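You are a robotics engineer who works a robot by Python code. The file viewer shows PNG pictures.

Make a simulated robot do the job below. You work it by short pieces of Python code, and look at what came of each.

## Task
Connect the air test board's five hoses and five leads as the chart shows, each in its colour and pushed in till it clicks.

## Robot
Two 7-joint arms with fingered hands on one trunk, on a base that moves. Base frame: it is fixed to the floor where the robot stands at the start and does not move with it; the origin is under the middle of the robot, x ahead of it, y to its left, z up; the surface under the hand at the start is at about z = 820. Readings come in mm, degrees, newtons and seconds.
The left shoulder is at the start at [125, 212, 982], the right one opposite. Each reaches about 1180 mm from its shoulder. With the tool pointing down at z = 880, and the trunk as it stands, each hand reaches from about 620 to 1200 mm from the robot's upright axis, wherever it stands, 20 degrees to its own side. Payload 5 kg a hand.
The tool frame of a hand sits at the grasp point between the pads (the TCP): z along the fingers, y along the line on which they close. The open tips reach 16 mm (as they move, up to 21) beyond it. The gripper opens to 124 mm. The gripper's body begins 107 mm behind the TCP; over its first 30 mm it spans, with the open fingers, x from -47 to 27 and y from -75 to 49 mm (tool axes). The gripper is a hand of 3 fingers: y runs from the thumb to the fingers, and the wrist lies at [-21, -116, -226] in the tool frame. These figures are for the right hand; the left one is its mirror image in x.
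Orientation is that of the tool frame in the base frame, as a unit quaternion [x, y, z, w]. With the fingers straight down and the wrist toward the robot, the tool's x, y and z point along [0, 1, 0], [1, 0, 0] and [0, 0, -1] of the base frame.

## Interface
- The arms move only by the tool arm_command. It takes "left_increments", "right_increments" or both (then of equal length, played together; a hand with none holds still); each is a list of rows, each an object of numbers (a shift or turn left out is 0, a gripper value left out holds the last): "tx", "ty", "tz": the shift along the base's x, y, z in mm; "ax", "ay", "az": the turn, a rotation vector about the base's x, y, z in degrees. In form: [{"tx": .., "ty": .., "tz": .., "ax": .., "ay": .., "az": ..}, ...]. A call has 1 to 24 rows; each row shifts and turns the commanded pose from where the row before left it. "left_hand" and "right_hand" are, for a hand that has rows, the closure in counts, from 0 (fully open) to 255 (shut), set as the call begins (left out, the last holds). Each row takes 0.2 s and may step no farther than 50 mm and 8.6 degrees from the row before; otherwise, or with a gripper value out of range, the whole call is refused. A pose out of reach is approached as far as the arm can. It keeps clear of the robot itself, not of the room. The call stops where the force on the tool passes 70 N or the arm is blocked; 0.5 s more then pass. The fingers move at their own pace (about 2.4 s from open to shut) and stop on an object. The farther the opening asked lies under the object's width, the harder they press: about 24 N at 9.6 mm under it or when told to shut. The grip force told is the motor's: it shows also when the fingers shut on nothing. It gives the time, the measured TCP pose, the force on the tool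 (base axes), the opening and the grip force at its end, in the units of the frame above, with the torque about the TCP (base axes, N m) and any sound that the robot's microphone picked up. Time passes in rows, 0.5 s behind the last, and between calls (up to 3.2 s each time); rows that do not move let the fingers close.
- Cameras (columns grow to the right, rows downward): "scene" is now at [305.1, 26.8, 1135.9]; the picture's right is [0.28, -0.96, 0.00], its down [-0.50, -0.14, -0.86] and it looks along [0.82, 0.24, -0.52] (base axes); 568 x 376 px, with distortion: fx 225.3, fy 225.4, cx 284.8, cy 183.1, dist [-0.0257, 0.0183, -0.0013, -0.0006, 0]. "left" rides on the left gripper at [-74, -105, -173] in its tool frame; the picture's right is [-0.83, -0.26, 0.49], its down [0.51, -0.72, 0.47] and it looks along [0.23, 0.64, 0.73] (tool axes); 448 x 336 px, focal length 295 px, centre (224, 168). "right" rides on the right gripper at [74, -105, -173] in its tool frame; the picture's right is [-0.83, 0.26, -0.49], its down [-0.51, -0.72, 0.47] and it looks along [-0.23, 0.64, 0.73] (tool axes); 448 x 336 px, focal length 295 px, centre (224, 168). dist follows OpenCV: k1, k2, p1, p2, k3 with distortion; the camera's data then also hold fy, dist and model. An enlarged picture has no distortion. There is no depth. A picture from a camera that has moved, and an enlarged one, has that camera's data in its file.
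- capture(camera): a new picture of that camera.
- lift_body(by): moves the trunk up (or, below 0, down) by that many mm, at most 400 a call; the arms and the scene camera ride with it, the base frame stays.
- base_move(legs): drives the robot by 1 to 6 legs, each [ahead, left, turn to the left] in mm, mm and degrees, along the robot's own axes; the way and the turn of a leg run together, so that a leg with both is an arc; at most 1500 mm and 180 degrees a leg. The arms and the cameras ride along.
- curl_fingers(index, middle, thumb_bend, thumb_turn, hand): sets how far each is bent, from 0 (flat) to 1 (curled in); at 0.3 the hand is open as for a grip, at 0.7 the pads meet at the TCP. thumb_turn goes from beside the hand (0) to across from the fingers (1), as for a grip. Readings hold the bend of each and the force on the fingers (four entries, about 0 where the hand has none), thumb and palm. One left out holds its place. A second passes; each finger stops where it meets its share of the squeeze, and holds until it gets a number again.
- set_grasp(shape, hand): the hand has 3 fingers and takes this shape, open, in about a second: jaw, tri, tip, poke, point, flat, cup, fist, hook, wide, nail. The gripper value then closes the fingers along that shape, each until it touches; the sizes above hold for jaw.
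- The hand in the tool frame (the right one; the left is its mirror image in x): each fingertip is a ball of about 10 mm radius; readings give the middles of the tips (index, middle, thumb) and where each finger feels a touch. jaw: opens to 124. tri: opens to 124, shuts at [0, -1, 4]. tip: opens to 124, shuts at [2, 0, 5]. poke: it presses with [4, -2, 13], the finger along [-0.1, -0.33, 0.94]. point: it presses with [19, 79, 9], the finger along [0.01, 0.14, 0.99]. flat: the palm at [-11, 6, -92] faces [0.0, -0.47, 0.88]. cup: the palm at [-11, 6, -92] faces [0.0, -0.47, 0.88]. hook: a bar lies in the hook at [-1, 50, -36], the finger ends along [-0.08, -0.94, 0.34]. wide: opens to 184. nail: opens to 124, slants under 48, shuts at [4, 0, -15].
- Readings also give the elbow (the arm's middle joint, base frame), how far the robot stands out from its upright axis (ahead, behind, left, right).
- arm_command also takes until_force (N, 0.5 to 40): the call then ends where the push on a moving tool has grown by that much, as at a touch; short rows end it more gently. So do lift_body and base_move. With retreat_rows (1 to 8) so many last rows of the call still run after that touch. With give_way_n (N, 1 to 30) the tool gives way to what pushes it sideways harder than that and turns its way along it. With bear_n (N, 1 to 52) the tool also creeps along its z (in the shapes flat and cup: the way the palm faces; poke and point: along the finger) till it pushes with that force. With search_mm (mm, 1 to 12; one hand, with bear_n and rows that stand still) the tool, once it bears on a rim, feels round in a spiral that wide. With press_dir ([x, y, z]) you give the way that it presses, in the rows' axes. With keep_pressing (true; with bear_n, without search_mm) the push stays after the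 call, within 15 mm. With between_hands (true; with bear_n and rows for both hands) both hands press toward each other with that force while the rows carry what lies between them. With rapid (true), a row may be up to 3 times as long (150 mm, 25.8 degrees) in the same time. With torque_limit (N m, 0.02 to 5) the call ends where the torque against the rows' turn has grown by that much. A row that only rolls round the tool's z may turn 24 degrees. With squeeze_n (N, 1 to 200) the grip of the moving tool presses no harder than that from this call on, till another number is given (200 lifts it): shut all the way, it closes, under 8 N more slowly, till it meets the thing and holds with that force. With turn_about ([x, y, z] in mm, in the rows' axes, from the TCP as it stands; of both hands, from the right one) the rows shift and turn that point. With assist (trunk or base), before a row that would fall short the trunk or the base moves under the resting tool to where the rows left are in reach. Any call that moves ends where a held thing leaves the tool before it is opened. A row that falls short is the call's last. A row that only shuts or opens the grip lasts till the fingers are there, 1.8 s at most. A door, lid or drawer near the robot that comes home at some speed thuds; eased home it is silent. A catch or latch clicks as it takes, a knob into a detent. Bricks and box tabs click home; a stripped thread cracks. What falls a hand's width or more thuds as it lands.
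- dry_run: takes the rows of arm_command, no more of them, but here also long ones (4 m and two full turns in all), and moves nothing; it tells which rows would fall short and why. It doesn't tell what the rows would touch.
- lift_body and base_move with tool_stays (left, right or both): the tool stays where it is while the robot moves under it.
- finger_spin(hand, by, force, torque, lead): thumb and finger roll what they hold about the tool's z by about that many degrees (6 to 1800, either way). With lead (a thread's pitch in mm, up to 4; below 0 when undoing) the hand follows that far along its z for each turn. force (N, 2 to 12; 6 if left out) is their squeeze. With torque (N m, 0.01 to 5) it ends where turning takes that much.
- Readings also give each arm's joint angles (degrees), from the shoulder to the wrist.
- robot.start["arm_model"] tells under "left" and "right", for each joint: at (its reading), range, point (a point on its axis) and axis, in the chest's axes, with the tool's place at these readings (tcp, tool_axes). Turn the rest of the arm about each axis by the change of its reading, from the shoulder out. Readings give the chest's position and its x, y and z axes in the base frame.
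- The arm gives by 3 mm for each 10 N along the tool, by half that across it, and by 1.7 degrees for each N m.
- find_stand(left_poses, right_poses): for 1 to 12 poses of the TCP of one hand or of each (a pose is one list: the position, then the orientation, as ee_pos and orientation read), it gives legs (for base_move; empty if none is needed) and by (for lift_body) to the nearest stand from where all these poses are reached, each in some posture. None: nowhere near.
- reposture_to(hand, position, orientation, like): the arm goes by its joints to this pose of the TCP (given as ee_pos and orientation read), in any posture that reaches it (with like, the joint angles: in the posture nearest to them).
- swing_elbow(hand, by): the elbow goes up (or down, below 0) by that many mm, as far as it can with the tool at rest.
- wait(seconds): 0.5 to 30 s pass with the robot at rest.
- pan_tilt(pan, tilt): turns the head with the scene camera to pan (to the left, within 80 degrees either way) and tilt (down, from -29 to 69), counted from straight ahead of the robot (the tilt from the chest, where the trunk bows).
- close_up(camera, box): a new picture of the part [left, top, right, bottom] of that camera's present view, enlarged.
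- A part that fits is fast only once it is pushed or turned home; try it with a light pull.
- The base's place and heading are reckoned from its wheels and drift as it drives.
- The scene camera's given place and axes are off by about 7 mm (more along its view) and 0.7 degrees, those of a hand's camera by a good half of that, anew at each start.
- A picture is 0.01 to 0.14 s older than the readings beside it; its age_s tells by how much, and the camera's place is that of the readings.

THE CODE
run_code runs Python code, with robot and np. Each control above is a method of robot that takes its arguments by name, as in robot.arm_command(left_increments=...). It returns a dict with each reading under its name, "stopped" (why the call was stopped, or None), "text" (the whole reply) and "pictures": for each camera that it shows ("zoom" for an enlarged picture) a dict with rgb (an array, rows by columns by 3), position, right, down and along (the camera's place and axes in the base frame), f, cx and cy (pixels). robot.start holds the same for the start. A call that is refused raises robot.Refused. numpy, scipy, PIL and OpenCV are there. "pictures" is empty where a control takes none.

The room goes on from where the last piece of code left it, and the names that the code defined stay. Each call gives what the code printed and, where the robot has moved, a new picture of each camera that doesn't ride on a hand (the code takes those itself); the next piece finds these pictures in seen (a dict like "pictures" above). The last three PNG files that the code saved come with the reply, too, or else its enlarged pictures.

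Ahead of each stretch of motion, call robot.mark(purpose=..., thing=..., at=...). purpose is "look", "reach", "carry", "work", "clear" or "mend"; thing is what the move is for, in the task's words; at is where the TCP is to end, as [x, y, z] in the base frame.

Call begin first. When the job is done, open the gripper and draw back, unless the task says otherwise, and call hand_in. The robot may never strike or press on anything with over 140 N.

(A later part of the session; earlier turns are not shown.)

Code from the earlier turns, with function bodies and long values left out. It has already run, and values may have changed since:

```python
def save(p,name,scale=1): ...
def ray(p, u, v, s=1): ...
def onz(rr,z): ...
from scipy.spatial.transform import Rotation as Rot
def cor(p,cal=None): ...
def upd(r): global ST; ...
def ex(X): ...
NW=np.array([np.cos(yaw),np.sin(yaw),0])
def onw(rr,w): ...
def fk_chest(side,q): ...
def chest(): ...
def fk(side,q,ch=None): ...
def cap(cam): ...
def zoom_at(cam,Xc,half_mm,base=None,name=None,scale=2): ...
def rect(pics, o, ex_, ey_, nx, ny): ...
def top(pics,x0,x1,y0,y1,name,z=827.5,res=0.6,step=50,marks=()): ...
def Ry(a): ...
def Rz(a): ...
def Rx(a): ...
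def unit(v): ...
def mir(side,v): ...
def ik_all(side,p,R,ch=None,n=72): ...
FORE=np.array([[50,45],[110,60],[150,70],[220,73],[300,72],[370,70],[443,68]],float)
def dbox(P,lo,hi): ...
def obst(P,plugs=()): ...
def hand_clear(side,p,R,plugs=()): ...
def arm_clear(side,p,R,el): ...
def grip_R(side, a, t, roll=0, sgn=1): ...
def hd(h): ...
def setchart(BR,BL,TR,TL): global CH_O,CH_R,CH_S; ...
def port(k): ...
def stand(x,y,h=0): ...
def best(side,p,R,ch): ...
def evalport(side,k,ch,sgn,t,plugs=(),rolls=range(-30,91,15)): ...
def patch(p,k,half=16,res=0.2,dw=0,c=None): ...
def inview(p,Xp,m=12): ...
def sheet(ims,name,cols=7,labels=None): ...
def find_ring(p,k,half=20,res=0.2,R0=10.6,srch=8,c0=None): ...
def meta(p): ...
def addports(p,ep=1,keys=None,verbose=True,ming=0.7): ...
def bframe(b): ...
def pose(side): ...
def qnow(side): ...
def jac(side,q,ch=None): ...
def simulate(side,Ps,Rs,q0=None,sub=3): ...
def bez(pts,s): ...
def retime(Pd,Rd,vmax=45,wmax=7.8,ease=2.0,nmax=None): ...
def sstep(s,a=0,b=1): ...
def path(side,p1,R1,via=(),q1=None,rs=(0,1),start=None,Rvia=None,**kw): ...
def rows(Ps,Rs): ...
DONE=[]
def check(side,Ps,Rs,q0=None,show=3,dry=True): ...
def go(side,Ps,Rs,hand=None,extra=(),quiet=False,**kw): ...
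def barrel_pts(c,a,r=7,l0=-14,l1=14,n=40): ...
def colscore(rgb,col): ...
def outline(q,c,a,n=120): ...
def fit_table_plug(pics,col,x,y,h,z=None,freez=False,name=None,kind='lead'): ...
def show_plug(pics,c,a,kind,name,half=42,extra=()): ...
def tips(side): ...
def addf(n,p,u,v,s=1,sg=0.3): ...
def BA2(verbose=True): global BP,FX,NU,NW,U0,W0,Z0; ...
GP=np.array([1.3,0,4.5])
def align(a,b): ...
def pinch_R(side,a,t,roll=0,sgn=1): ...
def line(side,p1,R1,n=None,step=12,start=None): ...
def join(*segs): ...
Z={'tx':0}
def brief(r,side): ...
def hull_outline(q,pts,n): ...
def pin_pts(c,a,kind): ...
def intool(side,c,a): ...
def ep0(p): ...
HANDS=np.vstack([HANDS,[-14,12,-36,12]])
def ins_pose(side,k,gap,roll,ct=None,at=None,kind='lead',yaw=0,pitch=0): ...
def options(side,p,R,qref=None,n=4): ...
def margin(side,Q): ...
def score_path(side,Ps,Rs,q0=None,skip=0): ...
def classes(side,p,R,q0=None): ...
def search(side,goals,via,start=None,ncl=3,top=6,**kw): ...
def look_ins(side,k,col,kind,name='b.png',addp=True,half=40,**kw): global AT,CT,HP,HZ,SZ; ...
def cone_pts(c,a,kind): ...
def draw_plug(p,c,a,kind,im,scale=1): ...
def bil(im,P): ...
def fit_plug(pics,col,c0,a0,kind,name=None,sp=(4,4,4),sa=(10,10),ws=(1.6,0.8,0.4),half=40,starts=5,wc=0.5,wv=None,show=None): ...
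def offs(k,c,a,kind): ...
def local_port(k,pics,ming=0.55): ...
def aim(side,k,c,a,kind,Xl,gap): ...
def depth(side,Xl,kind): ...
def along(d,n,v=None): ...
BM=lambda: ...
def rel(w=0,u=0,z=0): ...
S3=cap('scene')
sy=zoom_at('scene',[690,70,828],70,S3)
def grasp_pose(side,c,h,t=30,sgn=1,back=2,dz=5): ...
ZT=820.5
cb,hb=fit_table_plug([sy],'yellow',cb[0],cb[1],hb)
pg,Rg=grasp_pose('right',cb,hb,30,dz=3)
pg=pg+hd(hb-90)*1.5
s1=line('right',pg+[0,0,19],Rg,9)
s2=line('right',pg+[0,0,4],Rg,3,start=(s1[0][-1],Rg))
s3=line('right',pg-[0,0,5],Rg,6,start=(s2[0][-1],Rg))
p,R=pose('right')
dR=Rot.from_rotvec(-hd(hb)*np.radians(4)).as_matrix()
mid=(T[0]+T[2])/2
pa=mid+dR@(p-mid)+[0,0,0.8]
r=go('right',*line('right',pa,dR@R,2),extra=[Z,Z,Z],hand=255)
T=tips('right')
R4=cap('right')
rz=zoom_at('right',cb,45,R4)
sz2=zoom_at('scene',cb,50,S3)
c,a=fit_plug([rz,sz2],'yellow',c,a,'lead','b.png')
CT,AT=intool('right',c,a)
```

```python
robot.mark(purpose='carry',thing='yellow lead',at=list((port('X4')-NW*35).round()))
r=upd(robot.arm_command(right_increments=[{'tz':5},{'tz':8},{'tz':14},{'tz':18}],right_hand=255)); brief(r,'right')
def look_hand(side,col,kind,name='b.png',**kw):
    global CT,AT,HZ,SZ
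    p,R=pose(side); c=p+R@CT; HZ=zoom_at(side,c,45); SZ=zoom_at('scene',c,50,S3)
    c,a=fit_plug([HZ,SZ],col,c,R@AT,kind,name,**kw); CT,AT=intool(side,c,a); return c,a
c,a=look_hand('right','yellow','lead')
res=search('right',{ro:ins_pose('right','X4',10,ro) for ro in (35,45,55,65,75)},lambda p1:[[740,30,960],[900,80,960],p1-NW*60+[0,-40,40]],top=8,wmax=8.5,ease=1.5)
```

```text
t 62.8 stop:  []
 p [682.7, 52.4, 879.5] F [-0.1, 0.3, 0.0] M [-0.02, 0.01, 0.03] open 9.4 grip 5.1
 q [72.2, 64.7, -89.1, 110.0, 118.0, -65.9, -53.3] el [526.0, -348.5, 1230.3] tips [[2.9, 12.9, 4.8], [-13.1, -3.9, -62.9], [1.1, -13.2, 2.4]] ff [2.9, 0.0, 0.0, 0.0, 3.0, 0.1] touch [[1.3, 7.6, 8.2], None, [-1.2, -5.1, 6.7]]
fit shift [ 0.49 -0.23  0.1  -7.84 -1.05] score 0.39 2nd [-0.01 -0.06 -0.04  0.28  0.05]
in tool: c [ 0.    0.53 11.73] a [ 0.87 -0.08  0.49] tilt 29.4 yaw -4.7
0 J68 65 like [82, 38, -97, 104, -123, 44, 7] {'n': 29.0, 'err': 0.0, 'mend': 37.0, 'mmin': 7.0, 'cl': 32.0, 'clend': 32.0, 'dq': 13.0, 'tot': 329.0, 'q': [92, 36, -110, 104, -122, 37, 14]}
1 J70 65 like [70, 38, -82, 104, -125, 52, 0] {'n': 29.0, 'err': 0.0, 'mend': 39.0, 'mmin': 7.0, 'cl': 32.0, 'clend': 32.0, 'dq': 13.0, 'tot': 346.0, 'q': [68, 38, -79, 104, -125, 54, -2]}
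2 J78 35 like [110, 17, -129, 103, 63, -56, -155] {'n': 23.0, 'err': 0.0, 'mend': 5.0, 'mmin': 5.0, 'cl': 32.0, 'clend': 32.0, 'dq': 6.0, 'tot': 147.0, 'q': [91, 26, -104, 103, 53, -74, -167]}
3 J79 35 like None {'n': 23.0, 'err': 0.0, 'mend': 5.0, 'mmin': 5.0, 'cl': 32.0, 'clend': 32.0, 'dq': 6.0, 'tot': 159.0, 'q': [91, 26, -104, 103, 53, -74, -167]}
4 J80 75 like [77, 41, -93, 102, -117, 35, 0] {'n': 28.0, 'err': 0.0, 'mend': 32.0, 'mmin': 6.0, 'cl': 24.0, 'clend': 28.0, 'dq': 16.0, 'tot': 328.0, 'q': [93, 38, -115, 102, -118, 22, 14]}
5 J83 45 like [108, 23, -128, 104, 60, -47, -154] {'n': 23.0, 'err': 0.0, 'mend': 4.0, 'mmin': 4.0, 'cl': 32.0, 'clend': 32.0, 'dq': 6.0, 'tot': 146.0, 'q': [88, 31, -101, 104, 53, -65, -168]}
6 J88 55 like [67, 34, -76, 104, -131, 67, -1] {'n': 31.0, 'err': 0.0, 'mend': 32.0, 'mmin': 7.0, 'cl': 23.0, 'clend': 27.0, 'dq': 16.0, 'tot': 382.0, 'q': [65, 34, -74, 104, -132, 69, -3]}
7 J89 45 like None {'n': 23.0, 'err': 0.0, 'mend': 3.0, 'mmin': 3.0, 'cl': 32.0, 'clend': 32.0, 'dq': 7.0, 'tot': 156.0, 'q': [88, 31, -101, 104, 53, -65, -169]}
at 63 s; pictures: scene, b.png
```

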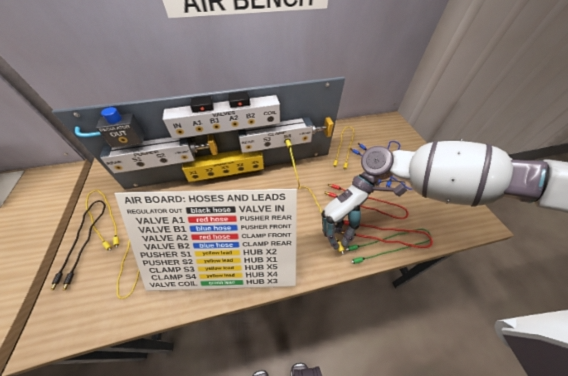

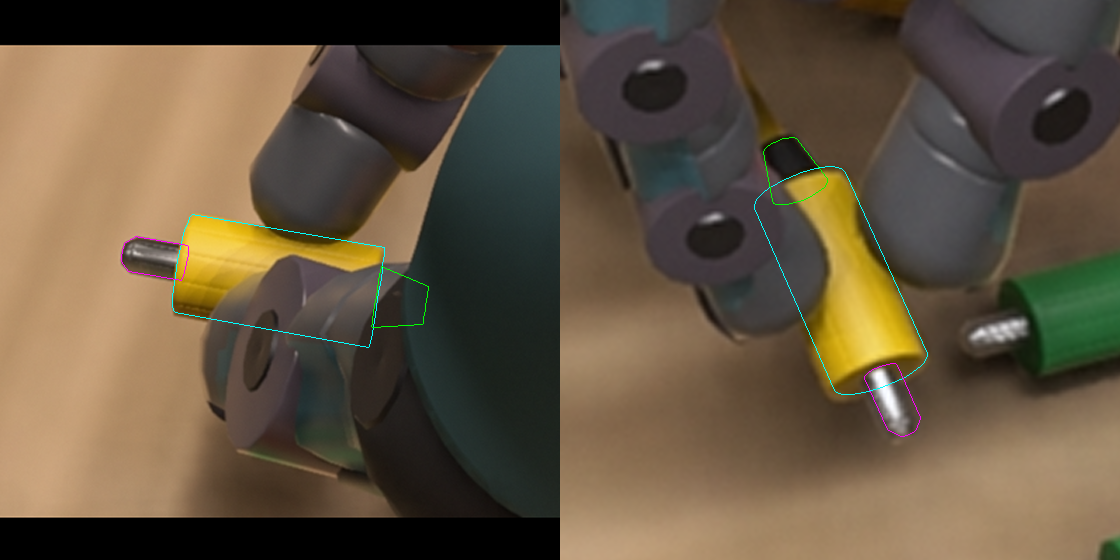

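```python
def seg_hits(o,X1,C,r):
    d=X1-o; L=np.linalg.norm(d); d=d/L; t=np.clip((C-o)@d,0,L); return np.linalg.norm(C-o-np.outer(t,d),axis=1)-r
def vis(side,p,R,q,pt):
    o=cor(S3)['position']; C=p+mir(side,HANDS[:,:3])@R.T; pts=fk(side,q)[2]; F=pts[5]+np.outer(FORE[:,0]/443,pts[3]-pts[5])
    h=seg_hits(o,pt,np.vstack([C,F]),np.r_[HANDS[:,3],FORE[:,1]]); return round(h.min()),int(h.argmin())
for ro in (45,55,65,75,85):
    p1,R1_=ins_pose('right','X4',10,ro)
    Ps,Rs=path('right',p1,R1_,via=[[740,30,960],[900,80,960],p1-NW*60+[0,-40,40]],Rvia=[grip_R('right',hd(280),30,ro*0.3)],wmax=8.5,ease=1.5)
    d=score_path('right',Ps,Rs); print(ro,d,vis('right',p1,R1_,d['q'],p1+R1_@CT),hand_clear('right',p1+NW*25,R1_,DONE))
    if len(Ps)<=25: print('   ',robot.dry_run(right_increments=rows(Ps,Rs))['text'].split('\n')[0][:300])
    print('   ',[q.round().astype(int).tolist() for q in classes('right',p1,R1_)])
```

```text
45 {'n': 24, 'err': np.float64(0.0), 'mend': 5, 'mmin': 3, 'cl': 32, 'clend': 32, 'dq': 7, 'tot': 184, 'q': [90, 30, -104, 104, 54, -63, -167]} (11, 11) {'table': (46, 13), 'board': (7, 14), 'chart': (76, 16), 'plugs': (74, 6)}
    every row is in reach
    [[108, 23, -128, 104, 60, -47, -154], [102, 26, -119, 104, -122, 53, 21], [69, 31, -77, 104, -136, 78, -1], [59, 28, -64, 104, 38, -85, 172], [30, -7, -18, 104, -1, -101, 126], [27, -22, -5, 104, 164, 98, -71]]
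55 {'n': 24, 'err': np.float64(0.0), 'mend': 4, 'mmin': 4, 'cl': 32, 'clend': 32, 'dq': 8, 'tot': 190, 'q': [88, 34, -103, 104, 55, -53, -168]} (12, 11) {'table': (37, 13), 'board': (7, 14), 'chart': (82, 16), 'plugs': (61, 4)}
    every row is in reach
    [[106, 27, -126, 104, 58, -38, -154], [99, 31, -117, 104, -123, 44, 20], [67, 34, -76, 104, -131, 67, -1], [57, 31, -63, 104, 44, -74, 171], [27, -16, -5, 104, 0, -99, 116]]
65 {'n': 24, 'err': np.float64(0.0), 'mend': 2, 'mmin': 2, 'cl': 31, 'clend': 32, 'dq': 9, 'tot': 200, 'q': [86, 38, -102, 104, 58, -41, -170]} (16, 11) {'table': (28, 13), 'board': (7, 14), 'chart': (89, 16), 'plugs': (48, 2)}
    every row is in reach
    [[105, 30, -128, 104, 56, -26, -152], [82, 38, -97, 104, -123, 44, 7], [70, 38, -82, 104, -125, 52, 0], [54, 34, -61, 104, 50, -64, 169]]
75 {'n': 25, 'err': np.float64(0.0), 'mend': 3, 'mmin': 3, 'cl': 23, 'clend': 28, 'dq': 11, 'tot': 217, 'q': [90, 39, -111, 102, 62, -25, -169]} (21, 11) {'table': (20, 13), 'board': (17, 12), 'chart': (99, 16), 'plugs': (25, 15)}
    [[101, 34, -126, 102, 56, -16, -154], [43, 30, -46, 102, 54, -62, 159], [77, 41, -93, 102, -117, 35, 0], [74, 41, -89, 102, -117, 37, -2], [113, 23, -146, 102, -13, -8, -72]]
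85 {'n': 25, 'err': np.float64(0.3), 'mend': 0, 'mmin': 0, 'cl': 4, 'clend': 4, 'dq': 13, 'tot': 240, 'q': [94, 37, -121, 99, 71, -7, -172]} (26, 11) {'table': (9, 8), 'board': (7, 14), 'chart': (116, 16), 'plugs': (-1, 15)}
    [[100, 34, -129, 99, 30, -2, -126], [39, 30, -42, 99, 63, -56, 151], [102, 33, -132, 99, -28, -2, -67], [77, 42, -96, 99, -104, 22, -9], [102, 33, -132, 99, 152, 2, 113], [91, 39, -115, 99, -105, 11, 2]]
at 63 s; pictures: scene
```

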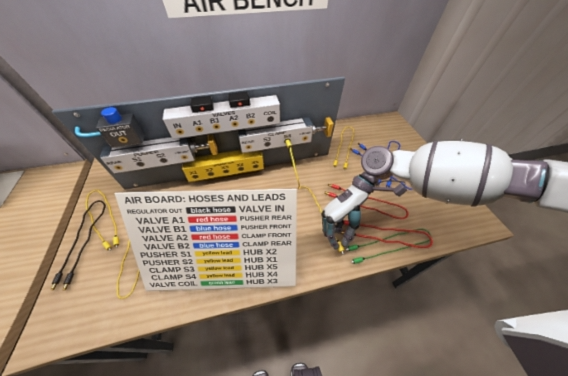

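```python
p1,R1_=ins_pose('right','X4',10,55)
Ps,Rs=path('right',p1,R1_,via=[[740,20,990],[900,90,1010],p1-NW*50+[0,-20,60]],Rvia=[grip_R('right',hd(280),30,16)],wmax=8.5,ease=1.5); Q=check('right',Ps,Rs,show=3)
assert len(Ps)<=25
r=go('right',Ps,Rs,hand=255,squeeze_n=9)
c,a=look_ins('right','X4','yellow','lead'); save(HP,'a.png',2)
c,a=fit_plug([HZ,SZ],'yellow',c,a,'lead','b.png',half=45,wc=0.2); CT,AT=intool('right',c,a); offs('X4',c,a,'lead'); Xl=local_port('X4',[HZ,SZ])
```

```text
rows 24 max err 0.0
0 [683, 52, 880] [72, 65, -89, 110, 118, -66, -53] el [526, -348, 1230] arm 216 {'t': (72, 17), 'b': (197, 16), 'c': (80, 8), 'p': (225, 16)}
3 [721, 41, 936] [80, 58, -88, 107, 116, -84, -59] el [581, -319, 1243] arm 206 {'t': (127, 13), 'b': (157, 16), 'c': (77, 8), 'p': (183, 0)}
6 [768, 46, 974] [87, 48, -90, 103, 112, -100, -69] el [653, -264, 1254] arm 156 {'t': (162, 13), 'b': (105, 16), 'c': (60, 7), 'p': (149, 0)}
9 [816, 71, 991] [91, 39, -93, 101, 104, -110, -82] el [708, -202, 1266] arm 112 {'t': (175, 13), 'b': (70, 16), 'c': (49, 7), 'p': (142, 10)}
12 [860, 114, 991] [94, 31, -96, 102, 92, -113, -98] el [742, -150, 1276] arm 116 {'t': (172, 13), 'b': (81, 16), 'c': (52, 7), 'p': (99, 11)}
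15 [895, 175, 980] [95, 28, -98, 106, 80, -107, -115] el [756, -124, 1282] arm 99 {'t': (156, 13), 'b': (109, 11), 'c': (64, 5), 'p': (80, 11)}
18 [922, 239, 958] [94, 29, -99, 110, 67, -94, -131] el [752, -130, 1276] arm 81 {'t': (127, 13), 'b': (88, 11), 'c': (63, 0), 'p': (103, 11)}
21 [950, 293, 926] [91, 32, -100, 110, 57, -75, -149] el [735, -155, 1253] arm 54 {'t': (84, 13), 'b': (65, 11), 'c': (49, 16), 'p': (91, 6)}
24 [979, 321, 889] [87, 35, -101, 104, 55, -54, -169] el [717, -174, 1228] arm 48 {'t': (37, 13), 'b': (32, 14), 'c': (58, 16), 'p': (69, 4)}
every row is in reach
t 65.2 stop: stopped in row 10 (right hand): the held thing left the tool; the commanded pose is now the measured one ['heard: thud']
 p [799.7, 58.8, 986.8] F [0.0, 0.1, -0.3] M [0.05, -0.02, 0.01] open 0.0 grip 4.2
 q [93.5, 41.3, -97.2, 101.4, 109.1, -104.7, -78.7] el [697.5, -223.6, 1281.4] tips [[3.3, 9.0, 6.5], [-11.3, -3.4, -56.9], [0.7, -11.4, 4.3]] ff [0.0, 0.0, 0.0, 0.1, 0.0, 0.1] touch None
fit shift [-1.5  -2.55 -4.17  0.96  1.79] score 0.03 2nd [-0.04  0.26  3.58  3.86  7.73]
in tool: c [-2.91  3.81 14.36] a [ 0.88 -0.1   0.46] tilt 27.8 yaw -5.9
tip-port: w -255.37 u -276.65 z 91.26 axis yaw -63.6 pitch 3.3
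local port [ 0.14 -0.46  0.11] [('scene', np.float64(1.0), [-0.5, 0.3])]
at 65 s; pictures: scene, a.png, b.png
```

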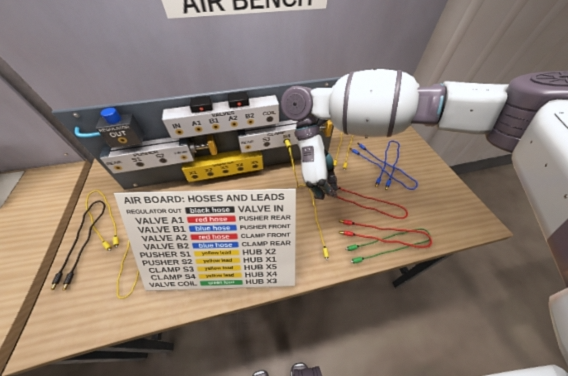

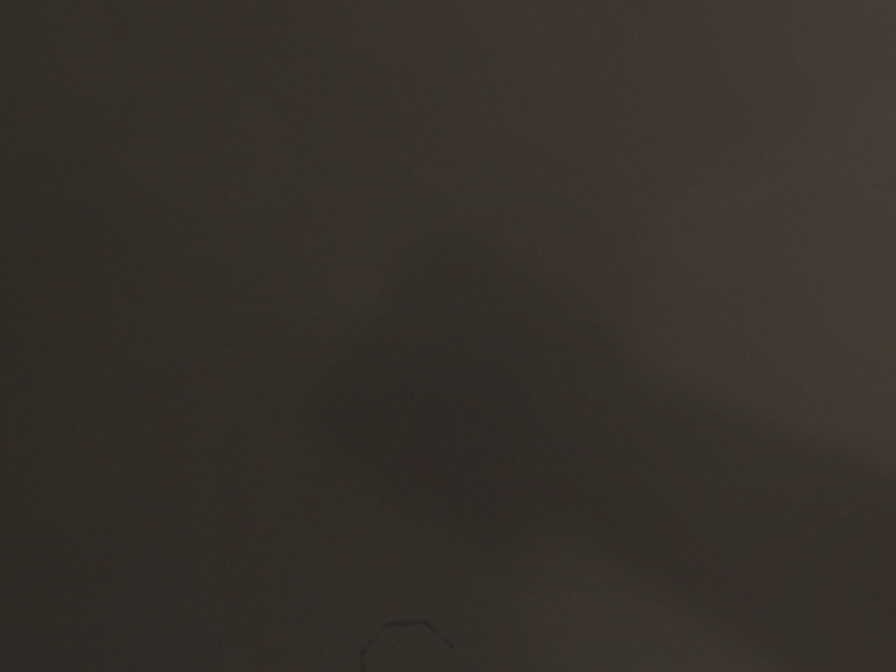

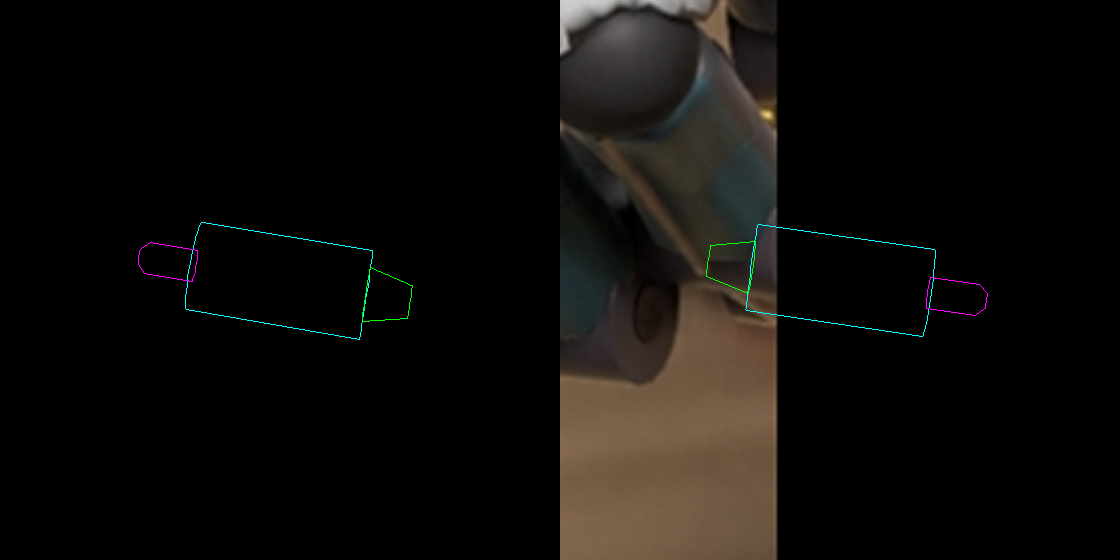

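```python
src6='''
def self_clear(side,q):
    p,R,pts,_=fk(side,q); cam=p+R@mir(side,HANDS[14,:3]); F=pts[5]+np.outer(FORE[:,0]/443,pts[3]-pts[5])
    return (np.linalg.norm(F-cam,axis=1)-FORE[:,1]).min()-15
def score_path(side,Ps,Rs,q0=None,skip=0):
    Q,err=simulate(side,Ps,Rs,q0,sub=2); cl=[]
    for i in range(len(Ps)):
        el=fk(side,Q[i])[2][3]; hc=hand_clear(side,Ps[i],Rs[i],DONE); cl.append(min(arm_clear(side,Ps[i],Rs[i],el[None])[0],*[v[0] for k,v in hc.items() if k!='table' or skip<i<len(Ps)-1]))
    return dict(n=len(Ps)-1,err=round(float(err.max()),1),mend=round(margin(side,Q[-1])),mmin=round(margin(side,Q[1:]).min()),cl=round(min(cl[1:])),clend=round(cl[-1]),self=round(min(self_clear(side,q) for q in Q[1:])),dq=round(np.abs(np.diff(Q,axis=0)).max()),tot=round(np.linalg.norm(np.diff(Q,axis=0),axis=1).sum()),q=Q[-1].round().astype(int).tolist())
def search(side,goals,via,start=None,ncl=3,top=6,**kw):
    res=[]; q0=start[2] if start else None; kw={'wmax':8.5,'ease':1.5,**kw}
    for name,(p1,R1) in goals.items():
        for q1 in [None]+classes(side,p1,R1,q0)[:ncl]:
            Ps,Rs=path(side,p1,R1,via=via(p1) if callable(via) else via,q1=q1,start=start,**kw); d=score_path(side,Ps,Rs,q0)
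            J=d['tot']/10+d['n']+8*(d['n']>24)+10*max(0,d['err']-1)+2*max(0,12-d['mend'])+1.5*max(0,6-d['mmin'])+1.5*max(0,30-d['cl'])+0.5*max(0,40-d['clend'])+2*max(0,d['dq']-16)+2*max(0,3-d['self'])
            res.append((J,name,None if q1 is None else q1.round().astype(int).tolist(),d,Ps,Rs))
    res.sort(key=lambda r:r[0])
    for i,r in enumerate(res[:top]): print(i,'J%.0f'%r[0],r[1],'like',r[2],r[3])
    return res
def find_plug(col,x,y,h,kind,name='a.png',half=60):
    global sy
    sy=zoom_at('scene',[x,y,ZT+7],half,S3); return fit_table_plug([sy],col,x,y,h,name=name,kind=kind)
'''
exec(src6); ZT=821.2
print(self_clear('right',qnow('right')))
S3=cap('scene'); print(onz(ray(cor(S3),325.5,253),828))
x,y,_=onz(ray(cor(S3),325.5,253),828)
cb,hb=find_plug('yellow',x,y,188,'lead'); save(sy,'b.png',1)
```

```text
-58.98795304335478
[678.11  88.23 828.  ]
plug [678.88  87.84 828.2 ] heading 175.9 score 0.44
at 65 s; pictures: a.png, b.png
```

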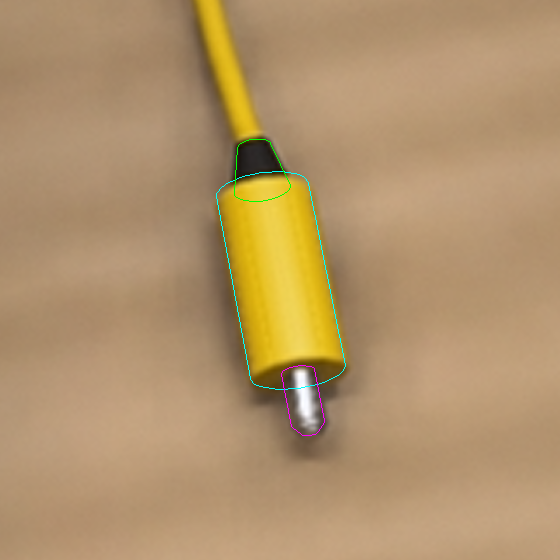

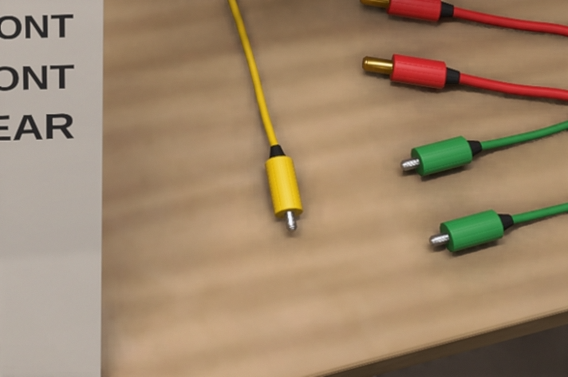

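```python
src7='''
def grasp_pose(side,c,h,t=30,sgn=1,back=2,dz=4.7,roll=-1.5):
    R=pinch_R(side,hd(h),t,roll*sgn,sgn); return c+[0,0,dz]-hd(h)*back-R@mir(side,GP),R
def hover_check(side,c,h,col,kind,name='b.png'):
    global HZ,SZ
    T=tips(side); HZ=zoom_at(side,c,50); SZ=zoom_at('scene',c,50,S3)
    show_plug([HZ,SZ],c,hd(h),kind,name,half=45,extra=[(T[0],10),(T[2],10)])
def descend(side,pg,Rg,f=3,hand=None):
    s1=line(side,pg+[0,0,5],Rg,step=5); s3=line(side,pg-[0,0,6],Rg,6,start=(s1[0][-1],Rg))
    r=go(side,*join(s1,s3),until_force=f,hand=hand); T=tips(side); print(' tips z',T[0][2].round(1),T[2][2].round(1),'vs plan',(pose(side)[0]-pg).round(1)); return r
def shut(side,bear=3):
    r=upd(robot.arm_command(**{side+'_increments':[Z,Z,Z,Z],side+'_hand':255},squeeze_n=200,bear_n=bear,press_dir=[0,0,-1])); brief(r,side); T=tips(side); print(' tips z',T[0][2].round(1),T[2][2].round(1)); return r
'''
exec(src7)
pg,Rg=grasp_pose('right',cb,hb)
robot.mark(purpose='mend',thing='yellow lead, dropped plug',at=list(pg.round()))
Ps,Rs=path('right',pg+[0,0,18],Rg,via=[[720,40,980],pg+[0,-5,70]],rs=(0,0.85),wmax=8.5,ease=2); print(score_path('right',Ps,Rs))
r=go('right',Ps,Rs,hand=212,squeeze_n=200); hover_check('right',cb,hb,'yellow','lead')
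```

```text
{'n': 11, 'err': 0.0, 'mend': 33, 'mmin': 12, 'cl': 49, 'clend': 65, 'self': -60, 'dq': 7, 'tot': 73, 'q': [73, 64, -95, 111, 119, -53, -48]}
t 67.9 stop:  []
 p [685.2, 90.2, 854.1] F [0.1, 0.5, 0.5] M [0.0, -0.02, 0.01] open 21.6 grip 0.0
 q [73.1, 64.0, -94.8, 110.7, 119.1, -53.3, -48.1] el [532.3, -346.6, 1229.5] tips [[2.5, 21.0, 4.9], [-11.3, -3.4, -56.9], [-0.2, -21.2, 3.6]] ff [0.1, 0.0, 0.1, 0.0, 0.1, 0.0] touch None
at 68 s; pictures: scene, b.png
```

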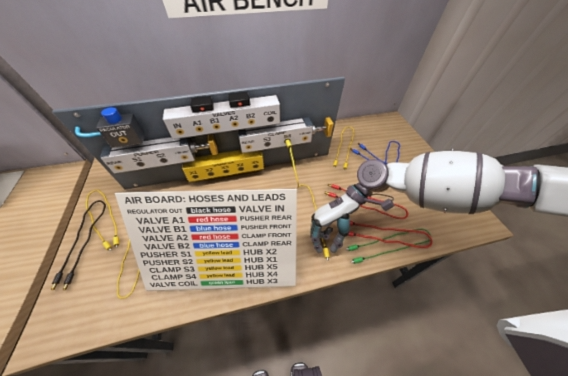

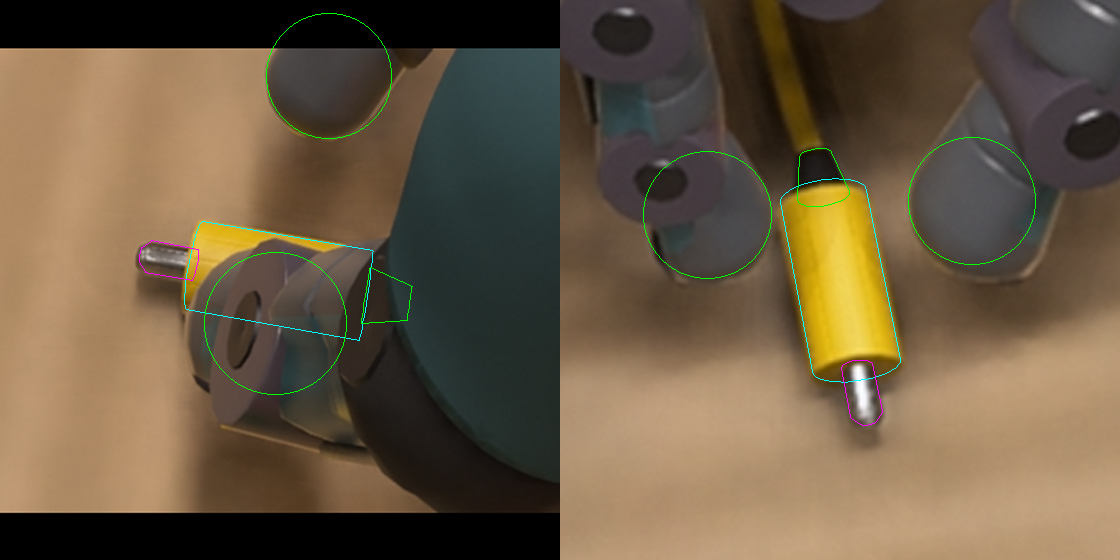

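```python
r=descend('right',pg,Rg); r=shut('right')
CT,AT=np.array([0,0,10.5]),unit([0.86,-0.1,0.5]); c,a=look_hand('right','yellow','lead'); print(c)
```

```text
t 70.0 stop: stopped in row 8 (right hand): the force on the tool changed by as much as was asked; the commanded pose now lies on the row's line, as far along as the tool go []
 p [683.5, 87.9, 837.6] F [-0.6, 0.3, 1.4] M [-0.04, -0.02, 0.01] open 21.9 grip 0.0
 q [71.6, 63.4, -94.7, 109.1, 119.0, -53.1, -49.6] el [531.1, -340.6, 1220.6] tips [[2.5, 21.0, 4.9], [-11.3, -3.4, -56.9], [0.5, -20.7, 4.5]] ff [0.0, 0.1, 0.0, 0.1, 1.8, 0.0] touch [None, None, [-6.8, -24.8, 14.7]]
 tips z 835.3 833.4 vs plan [-0.7  0.8  1.5]
t 71.5 stop:  []
 p [683.2, 88.0, 837.7] F [0.1, -0.7, 2.6] M [-0.05, 0.03, 0.0] open 4.9 grip 5.1
 q [71.5, 63.4, -94.6, 109.1, 119.1, -53.0, -49.7] el [529.7, -342.4, 1222.8] tips [[3.0, 12.5, 4.8], [-12.1, -4.0, -62.1], [0.8, -14.7, 4.6]] ff [5.5, 0.1, 0.0, 0.0, 6.8, 0.0] touch [[-0.3, 5.3, 8.1], None, [-1.4, -6.8, 8.2]]
 tips z 835.4 833.7
fit shift [-0.39  2.41 -0.82  2.42 -1.88] score 0.31 2nd [-0.01 -0.01 -0.02 -0.   -0.01]
in tool: c [-0.93 -2.39 10.83] a [ 0.84 -0.14  0.52] tilt 32.0 yaw -8.2
[678.27  86.63 827.82]
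at 72 s; pictures: scene, b.png
```

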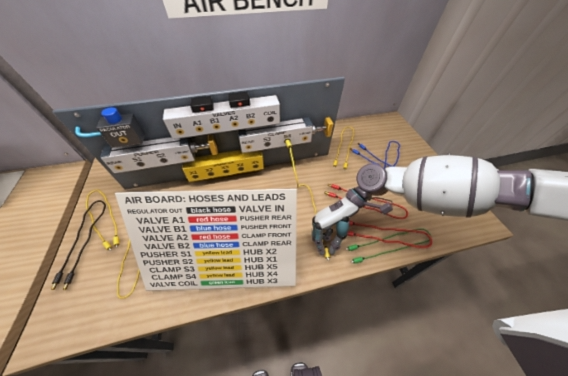

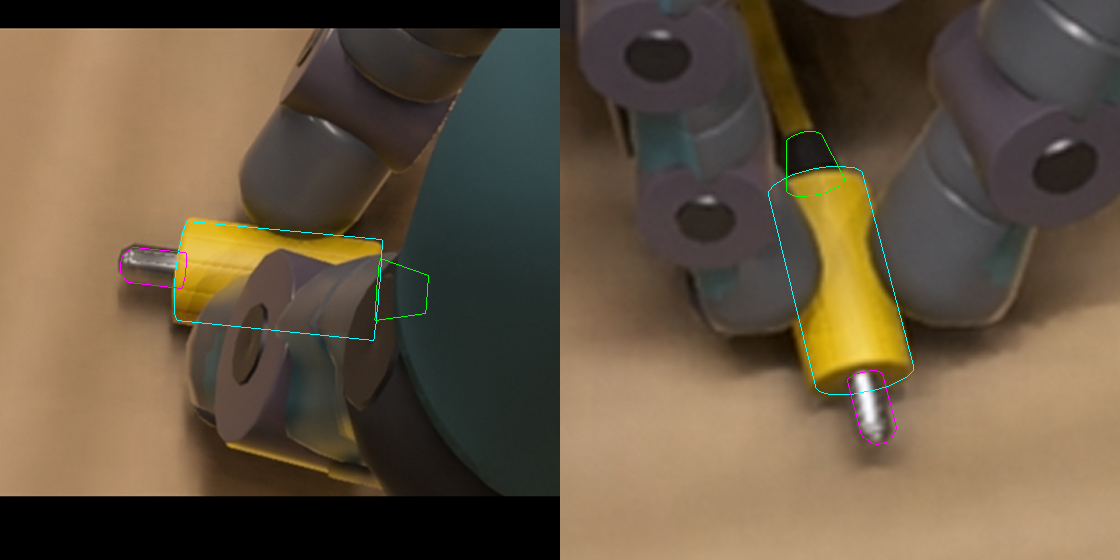

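```python
T=tips('right'); p,R=pose('right'); dR=Rot.from_rotvec(hd(hb)*np.radians(2.2)).as_matrix(); mid=(T[0]+T[2])/2; pa=mid+dR@(p-mid)+[0,0,-2.2]
r=go('right',*line('right',pa,dR@R,2),extra=[Z,Z],hand=216); T=tips('right'); print(T)
```

```text
t 72.8 stop:  []
 p [683.7, 87.5, 835.4] F [-0.1, 1.7, 3.5] M [-0.06, 0.05, -0.03] open 24.8 grip 4.3
 q [72.4, 63.0, -95.4, 109.7, 116.2, -52.9, -46.4] el [535.4, -339.6, 1224.0] tips [[1.6, 20.9, 4.3], [-11.5, -4.4, -58.6], [1.0, -21.4, 3.2]] ff [0.1, 0.0, 0.1, 0.0, 3.1, 0.1] touch [None, None, [-6.6, -22.9, 14.9]]
[array([683.36, 108.67, 832.32]), array([721.78,  77.57, 880.53]), array([678.04,  66.7 , 833.28])]
at 73 s; pictures: scene
```

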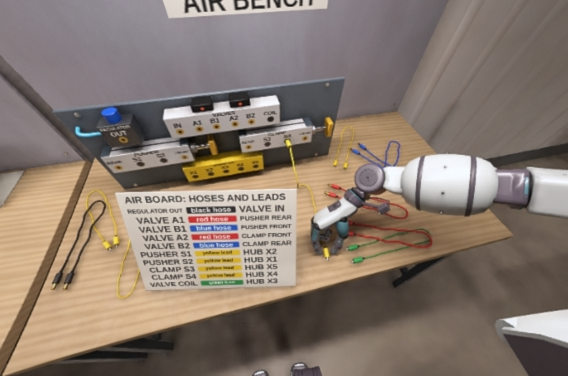

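```python
r=upd(robot.arm_command(right_increments=[Z],right_hand=255)); brief(r,'right'); print(tips('right'))
c,a=look_hand('right','yellow','lead'); print(c)
```

```text
t 73.7 stop:  []
 p [683.1, 86.2, 835.1] F [-0.2, -1.4, 3.4] M [0.01, 0.01, 0.01] open 18.4 grip 20.5
 q [72.4, 63.1, -95.4, 109.7, 116.2, -52.9, -46.5] el [534.9, -341.5, 1222.8] tips [[3.5, 13.2, 2.9], [-12.0, -4.2, -66.8], [0.8, -13.7, 2.1]] ff [6.9, 0.0, 0.0, 0.1, 8.8, 0.0] touch [[0.7, 7.2, 6.1], None, [0.5, -6.7, 4.3]]
[array([680.63,  99.91, 834.24]), array([725.68,  75.9 , 887.11]), array([679.34,  72.9 , 833.77])]
fit shift [-0.38 -3.66  2.59  1.17  4.72] score 0.37 2nd [0.14 0.1  0.27 1.22 2.02]
in tool: c [0.59 1.26 8.67] a [ 0.88 -0.16  0.45] tilt 27.2 yaw -9.4
[678.51  88.12 827.87]
at 74 s; pictures: scene, b.png
```

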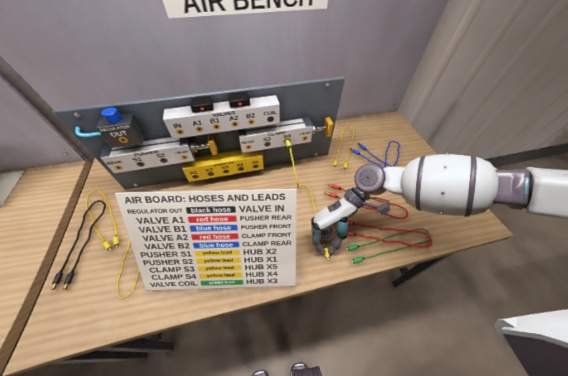

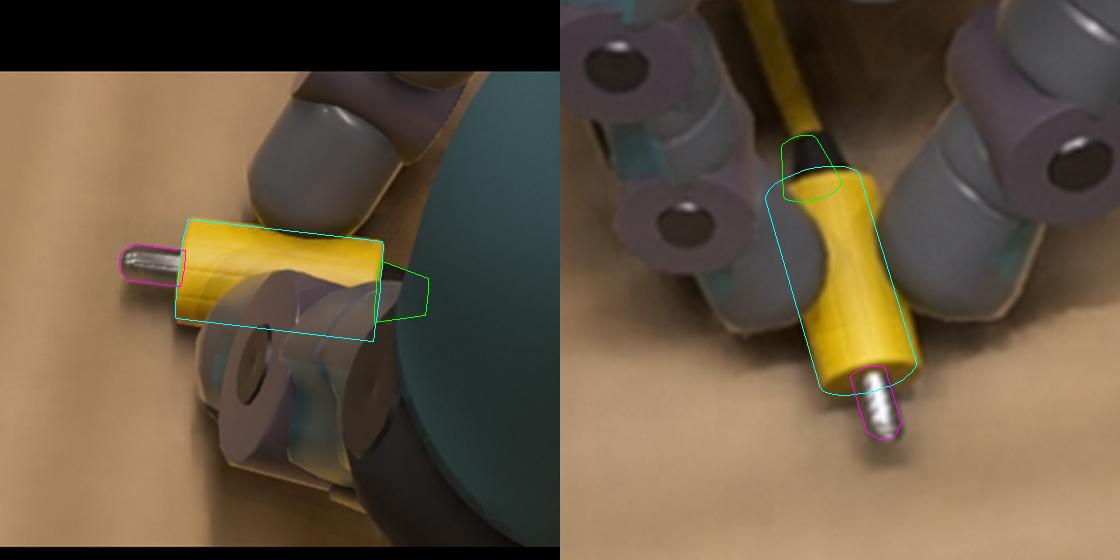

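```python
robot.mark(purpose='carry',thing='yellow lead',at=list((port('X4')-NW*35).round()))
def lift(side,h=(5,8,14,18)):
    r=upd(robot.arm_command(**{side+'_increments':[{'tz':v} for v in h]})); brief(r,side); return r
r=lift('right'); c,a=look_hand('right','yellow','lead')
res=search('right',{ro:ins_pose('right','X4',10,ro) for ro in (45,55,65,72)},lambda p1:[[740,30,980],[900,90,1000],p1-NW*50+[0,-20,60]],top=8,ncl=4)
```

```text
t 74.9 stop: stopped in row 4 (right hand): the held thing left the tool; the commanded pose is now the measured one []
 p [684.0, 86.7, 854.5] F [-0.4, -0.6, 1.2] M [0.03, 0.02, -0.02] open 3.8 grip 0.0
 q [72.8, 64.1, -93.8, 111.5, 116.0, -54.1, -44.7] el [528.7, -346.7, 1227.9] tips [[2.6, 12.1, 4.9], [-12.8, -3.7, -57.5], [0.8, -11.4, 2.8]] ff [0.0, 0.1, 0.1, 0.1, 0.1, 0.1] touch None
fit shift [  2.49  -0.74 -12.92   3.88   0.9 ] score 0.14 2nd [-4.63  1.07 14.27 -1.04 -4.7 ]
in tool: c [-3.03  1.57 21.34] a [ 0.87 -0.23  0.43] tilt 26.3 yaw -13.3
0 J93 72 like None {'n': 22, 'err': 0.0, 'mend': 5, 'mmin': 5, 'cl': 16, 'clend': 16, 'self': 34, 'dq': 13, 'tot': 228, 'q': [112, 26, -142, 99, 135, -6, 143]}
1 J116 72 like [90, 39, -107, 99, -93, 30, -8] {'n': 26, 'err': 0.0, 'mend': 2, 'mmin': 2, 'cl': 16, 'clend': 16, 'self': 36, 'dq': 9, 'tot': 235, 'q': [114, 23, -145, 99, -17, 5, -63]}
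2 J124 45 like [110, 24, -127, 101, 77, -44, -163] {'n': 23, 'err': 0.0, 'mend': 2, 'mmin': 2, 'cl': 5, 'clend': 5, 'self': 1, 'dq': 7, 'tot': 159, 'q': [93, 31, -104, 101, 68, -61, -170]}
3 J125 55 like [107, 28, -126, 101, 79, -34, -168] {'n': 23, 'err': 0.2, 'mend': 1, 'mmin': 1, 'cl': 5, 'clend': 5, 'self': 6, 'dq': 16, 'tot': 176, 'q': [100, 32, -116, 101, 75, -42, -171]}
4 J128 55 like [74, 36, -82, 101, -116, 64, -1] {'n': 29, 'err': 0.0, 'mend': 31, 'mmin': 8, 'cl': 2, 'clend': 5, 'self': 36, 'dq': 12, 'tot': 319, 'q': [100, 32, -116, 101, -105, 42, 9]}
5 J136 72 like [38, 21, -32, 99, 56, -79, 152] {'n': 23, 'err': 0.0, 'mend': 0, 'mmin': 0, 'cl': 0, 'clend': 16, 'self': 34, 'dq': 12, 'tot': 235, 'q': [98, 36, -119, 99, 93, -23, 172]}
6 J147 45 like None {'n': 23, 'err': 0.0, 'mend': 2, 'mmin': 1, 'cl': 5, 'clend': 5, 'self': 35, 'dq': 21, 'tot': 311, 'q': [57, 26, -57, 101, 46, -90, 170]}
7 J147 45 like [71, 31, -76, 101, -124, 79, 0] {'n': 31, 'err': 0.0, 'mend': 31, 'mmin': 8, 'cl': -8, 'clend': 5, 'self': 36, 'dq': 12, 'tot': 334, 'q': [101, 28, -116, 101, -108, 53, 13]}
at 75 s; pictures: scene, b.png
```

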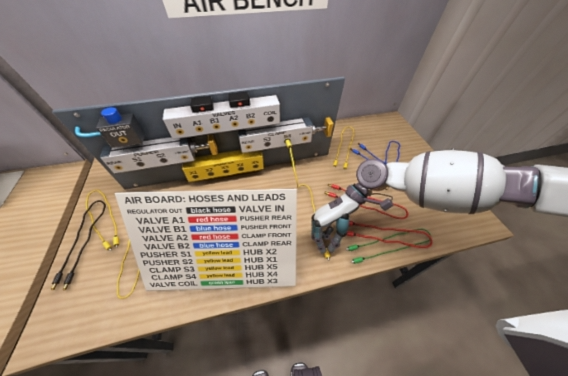

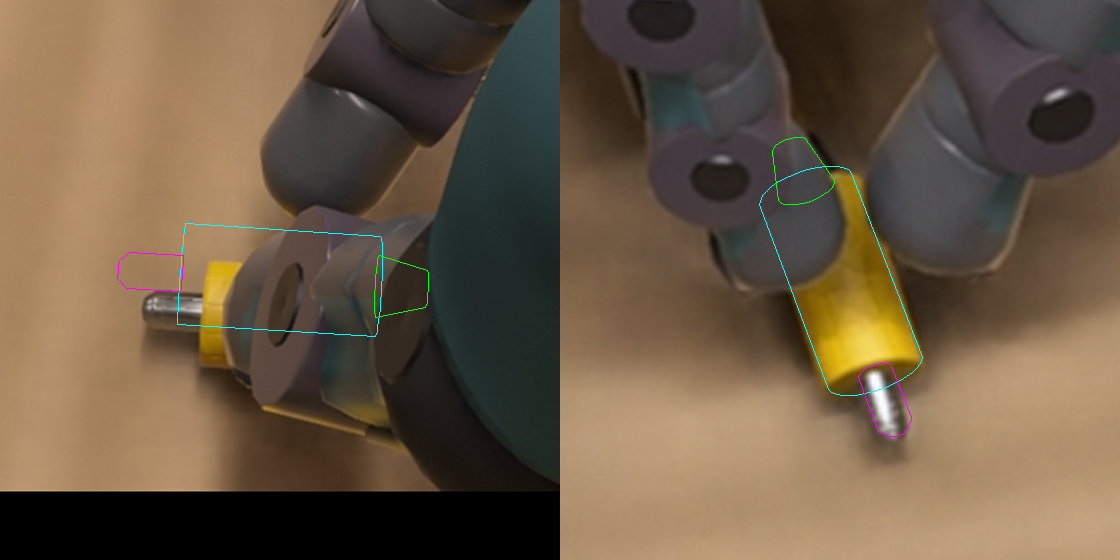

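```python
def shut(side,sq=10):
    r=upd(robot.arm_command(**{side+'_increments':[Z,Z,Z],side+'_hand':255},squeeze_n=sq)); brief(r,side); T=tips(side); print(' tips z',T[0][2].round(1),T[2][2].round(1)); return r
HZ=zoom_at('right',cb,45); SZ=zoom_at('scene',cb,50,S3)
c,a=fit_plug([HZ,SZ],'yellow',cb,hd(180),'lead','a.png',sp=(4,4,0.5),sa=(10,1)); cb=np.r_[c[:2],ZT+7]; hb=np.degrees(np.arctan2(a[1],a[0]))%360; print(cb,hb)
pg,Rg=grasp_pose('right',cb,hb,roll=0.7)
robot.mark(purpose='mend',thing='yellow lead',at=list(pg.round()))
s0=line('right',pg+[0,0,13],Rg,2); s1=line('right',pg+[0,0,4],Rg,2,start=(s0[0][-1],Rg)); s3=line('right',pg-[0,0,6],Rg,6,start=(s1[0][-1],Rg))
r=go('right',*join(s0,s1,s3),until_force=4,hand=212); print(tips('right'))
r=shut('right'); CT,AT=np.array([0,0,10.]),unit([0.86,-0.1,0.5]); c,a=look_hand('right','yellow','lead'); print(c)
```

```text
fit shift [-0.77  0.44 -0.12  5.06  1.26] score 0.24 2nd [-0.02 -0.13  0.02  0.28 -0.07]
[679.65  87.4  828.2 ] 185.0609748520285
t 77.2 stop: stopped in row 9 (right hand): the force on the tool changed by as much as was asked; the commanded pose now lies on the row's line, as far along as the tool go []
 p [684.4, 88.4, 836.0] F [0.3, 0.5, 0.6] M [-0.02, 0.02, -0.04] open 19.7 grip 0.1
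 q [73.7, 60.0, -95.2, 108.0, 116.0, -59.4, -50.9] el [555.6, -327.2, 1218.2] tips [[2.6, 19.9, 4.8], [-13.6, -4.2, -56.7], [1.4, -21.3, 4.3]] ff [0.0, 0.1, 0.0, 0.0, 1.2, 0.1] touch [None, None, [-7.3, -23.8, 14.9]]
[array([679.68, 108.25, 832.93]), array([724.29,  84.77, 878.58]), array([681.15,  67.06, 833.15])]
t 78.6 stop:  []
 p [683.6, 89.8, 838.6] F [0.2, -0.7, 1.9] M [0.03, 0.04, 0.01] open 3.0 grip 5.2
 q [73.7, 60.1, -95.2, 108.2, 116.0, -59.3, -50.8] el [553.1, -327.1, 1219.7] tips [[2.4, 11.7, 6.4], [-13.1, -4.4, -63.1], [0.7, -15.3, 3.9]] ff [6.0, 0.0, 0.0, 0.0, 5.5, 0.1] touch [[1.0, 5.9, 9.1], None, [-1.1, -7.9, 7.8]]
 tips z 834.2 835.6
fit shift [ 0.08  2.62 -3.49 -0.11  0.6 ] score 0.35 2nd [ 0.01 -0.04 -0.04  0.12 -0.06]
in tool: c [-1.91 -2.6  12.94] a [ 0.87 -0.1   0.49] tilt 29.6 yaw -5.6
[678.85  87.11 826.43]
at 79 s; pictures: scene, a.png, b.png
```

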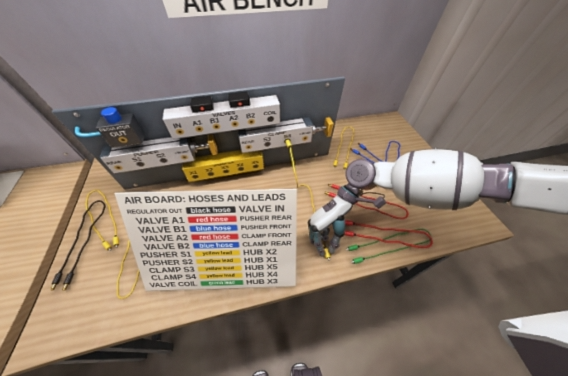

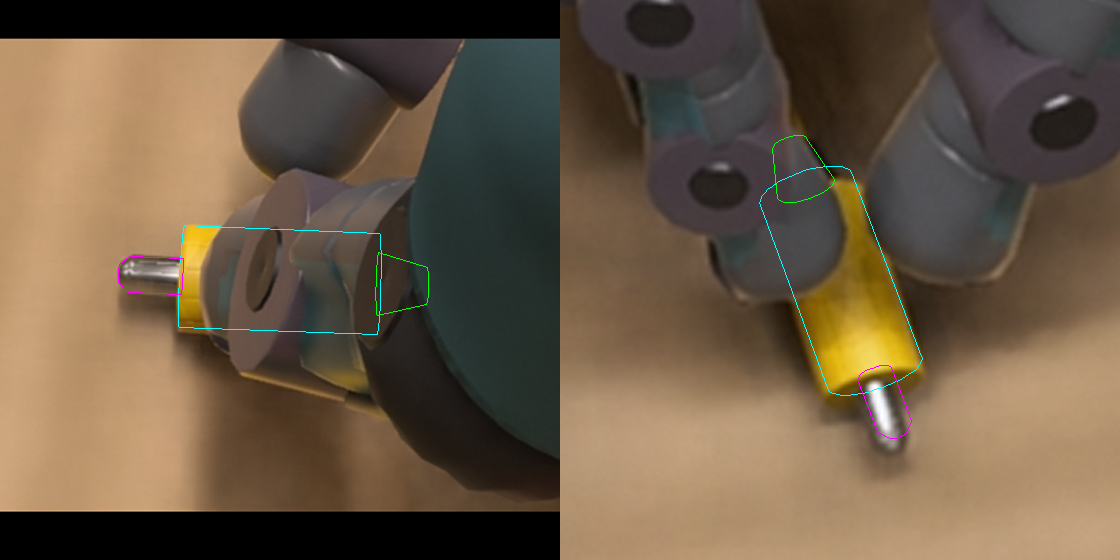

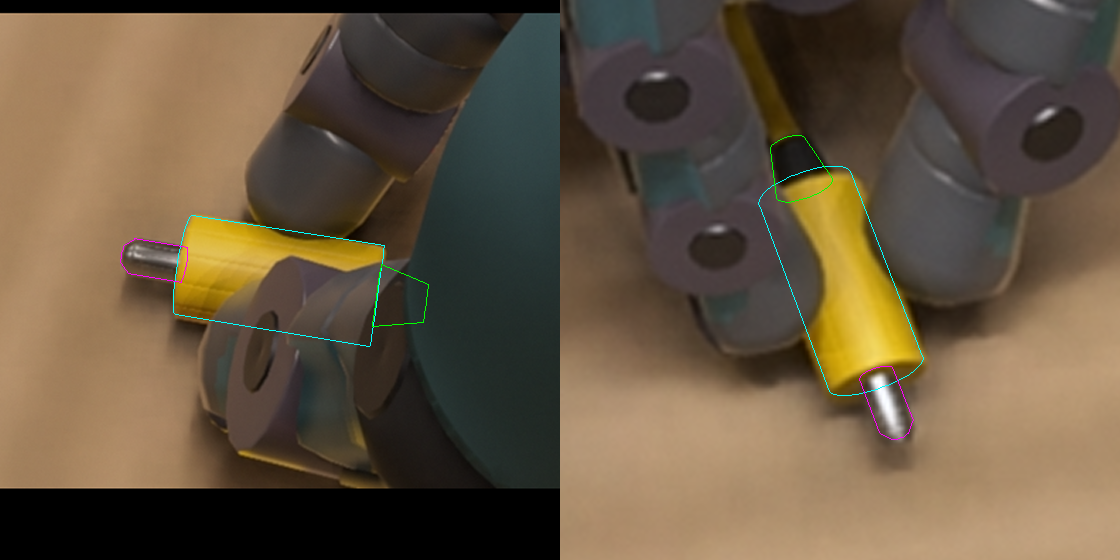

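```python
r=upd(robot.arm_command(right_increments=[{'tz':-1.5},{'tz':-2},{'tz':-1.5},Z,Z],right_hand=213)); brief(r,'right'); print(tips('right'))
r=shut('right',9); CT,AT=np.array([0,0,10.]),unit([0.86,-0.1,0.5]); c,a=look_hand('right','yellow','lead'); print(c)
```

```text
t 80.1 stop:  []
 p [685.1, 90.2, 835.2] F [1.2, 1.2, 9.3] M [-0.12, 0.01, 0.06] open 33.4 grip 9.2
 q [73.5, 59.9, -95.2, 107.8, 115.9, -59.4, -50.9] el [555.7, -325.4, 1214.2] tips [[2.1, 23.7, 4.4], [-12.7, -4.7, -58.5], [1.7, -22.1, 2.7]] ff [1.3, 0.0, 0.0, 0.0, 7.9, 0.0] touch [[-5.7, 23.7, 13.4], None, [-6.2, -23.0, 13.0]]
[array([680.95, 113.85, 832.21]), array([725.11,  86.14, 879.79]), array([682.43,  68.07, 833.89])]
t 81.4 stop:  []
 p [684.3, 88.1, 835.0] F [2.1, -1.6, 8.6] M [-0.08, 0.01, 0.05] open 17.3 grip 8.5
 q [73.5, 60.0, -95.2, 107.8, 115.9, -59.4, -51.0] el [554.9, -325.8, 1215.8] tips [[3.2, 13.6, 4.2], [-13.0, -3.6, -69.9], [2.8, -14.4, 3.1]] ff [3.7, 0.0, 0.0, 0.1, 10.4, 0.1] touch [[1.5, 6.9, 6.6], None, [-2.1, -10.9, 9.3]]
 tips z 832.8 833.8
fit shift [ 0.64 -0.2   0.34 -2.32 -1.39] score 0.39 2nd [ 0.03  0.05  0.05 -0.05  0.07]
in tool: c [ 0.74  0.13 10.03] a [ 0.85 -0.06  0.52] tilt 31.5 yaw -3.4
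[678.68  88.14 826.66]
at 81 s; pictures: scene, b.png
```

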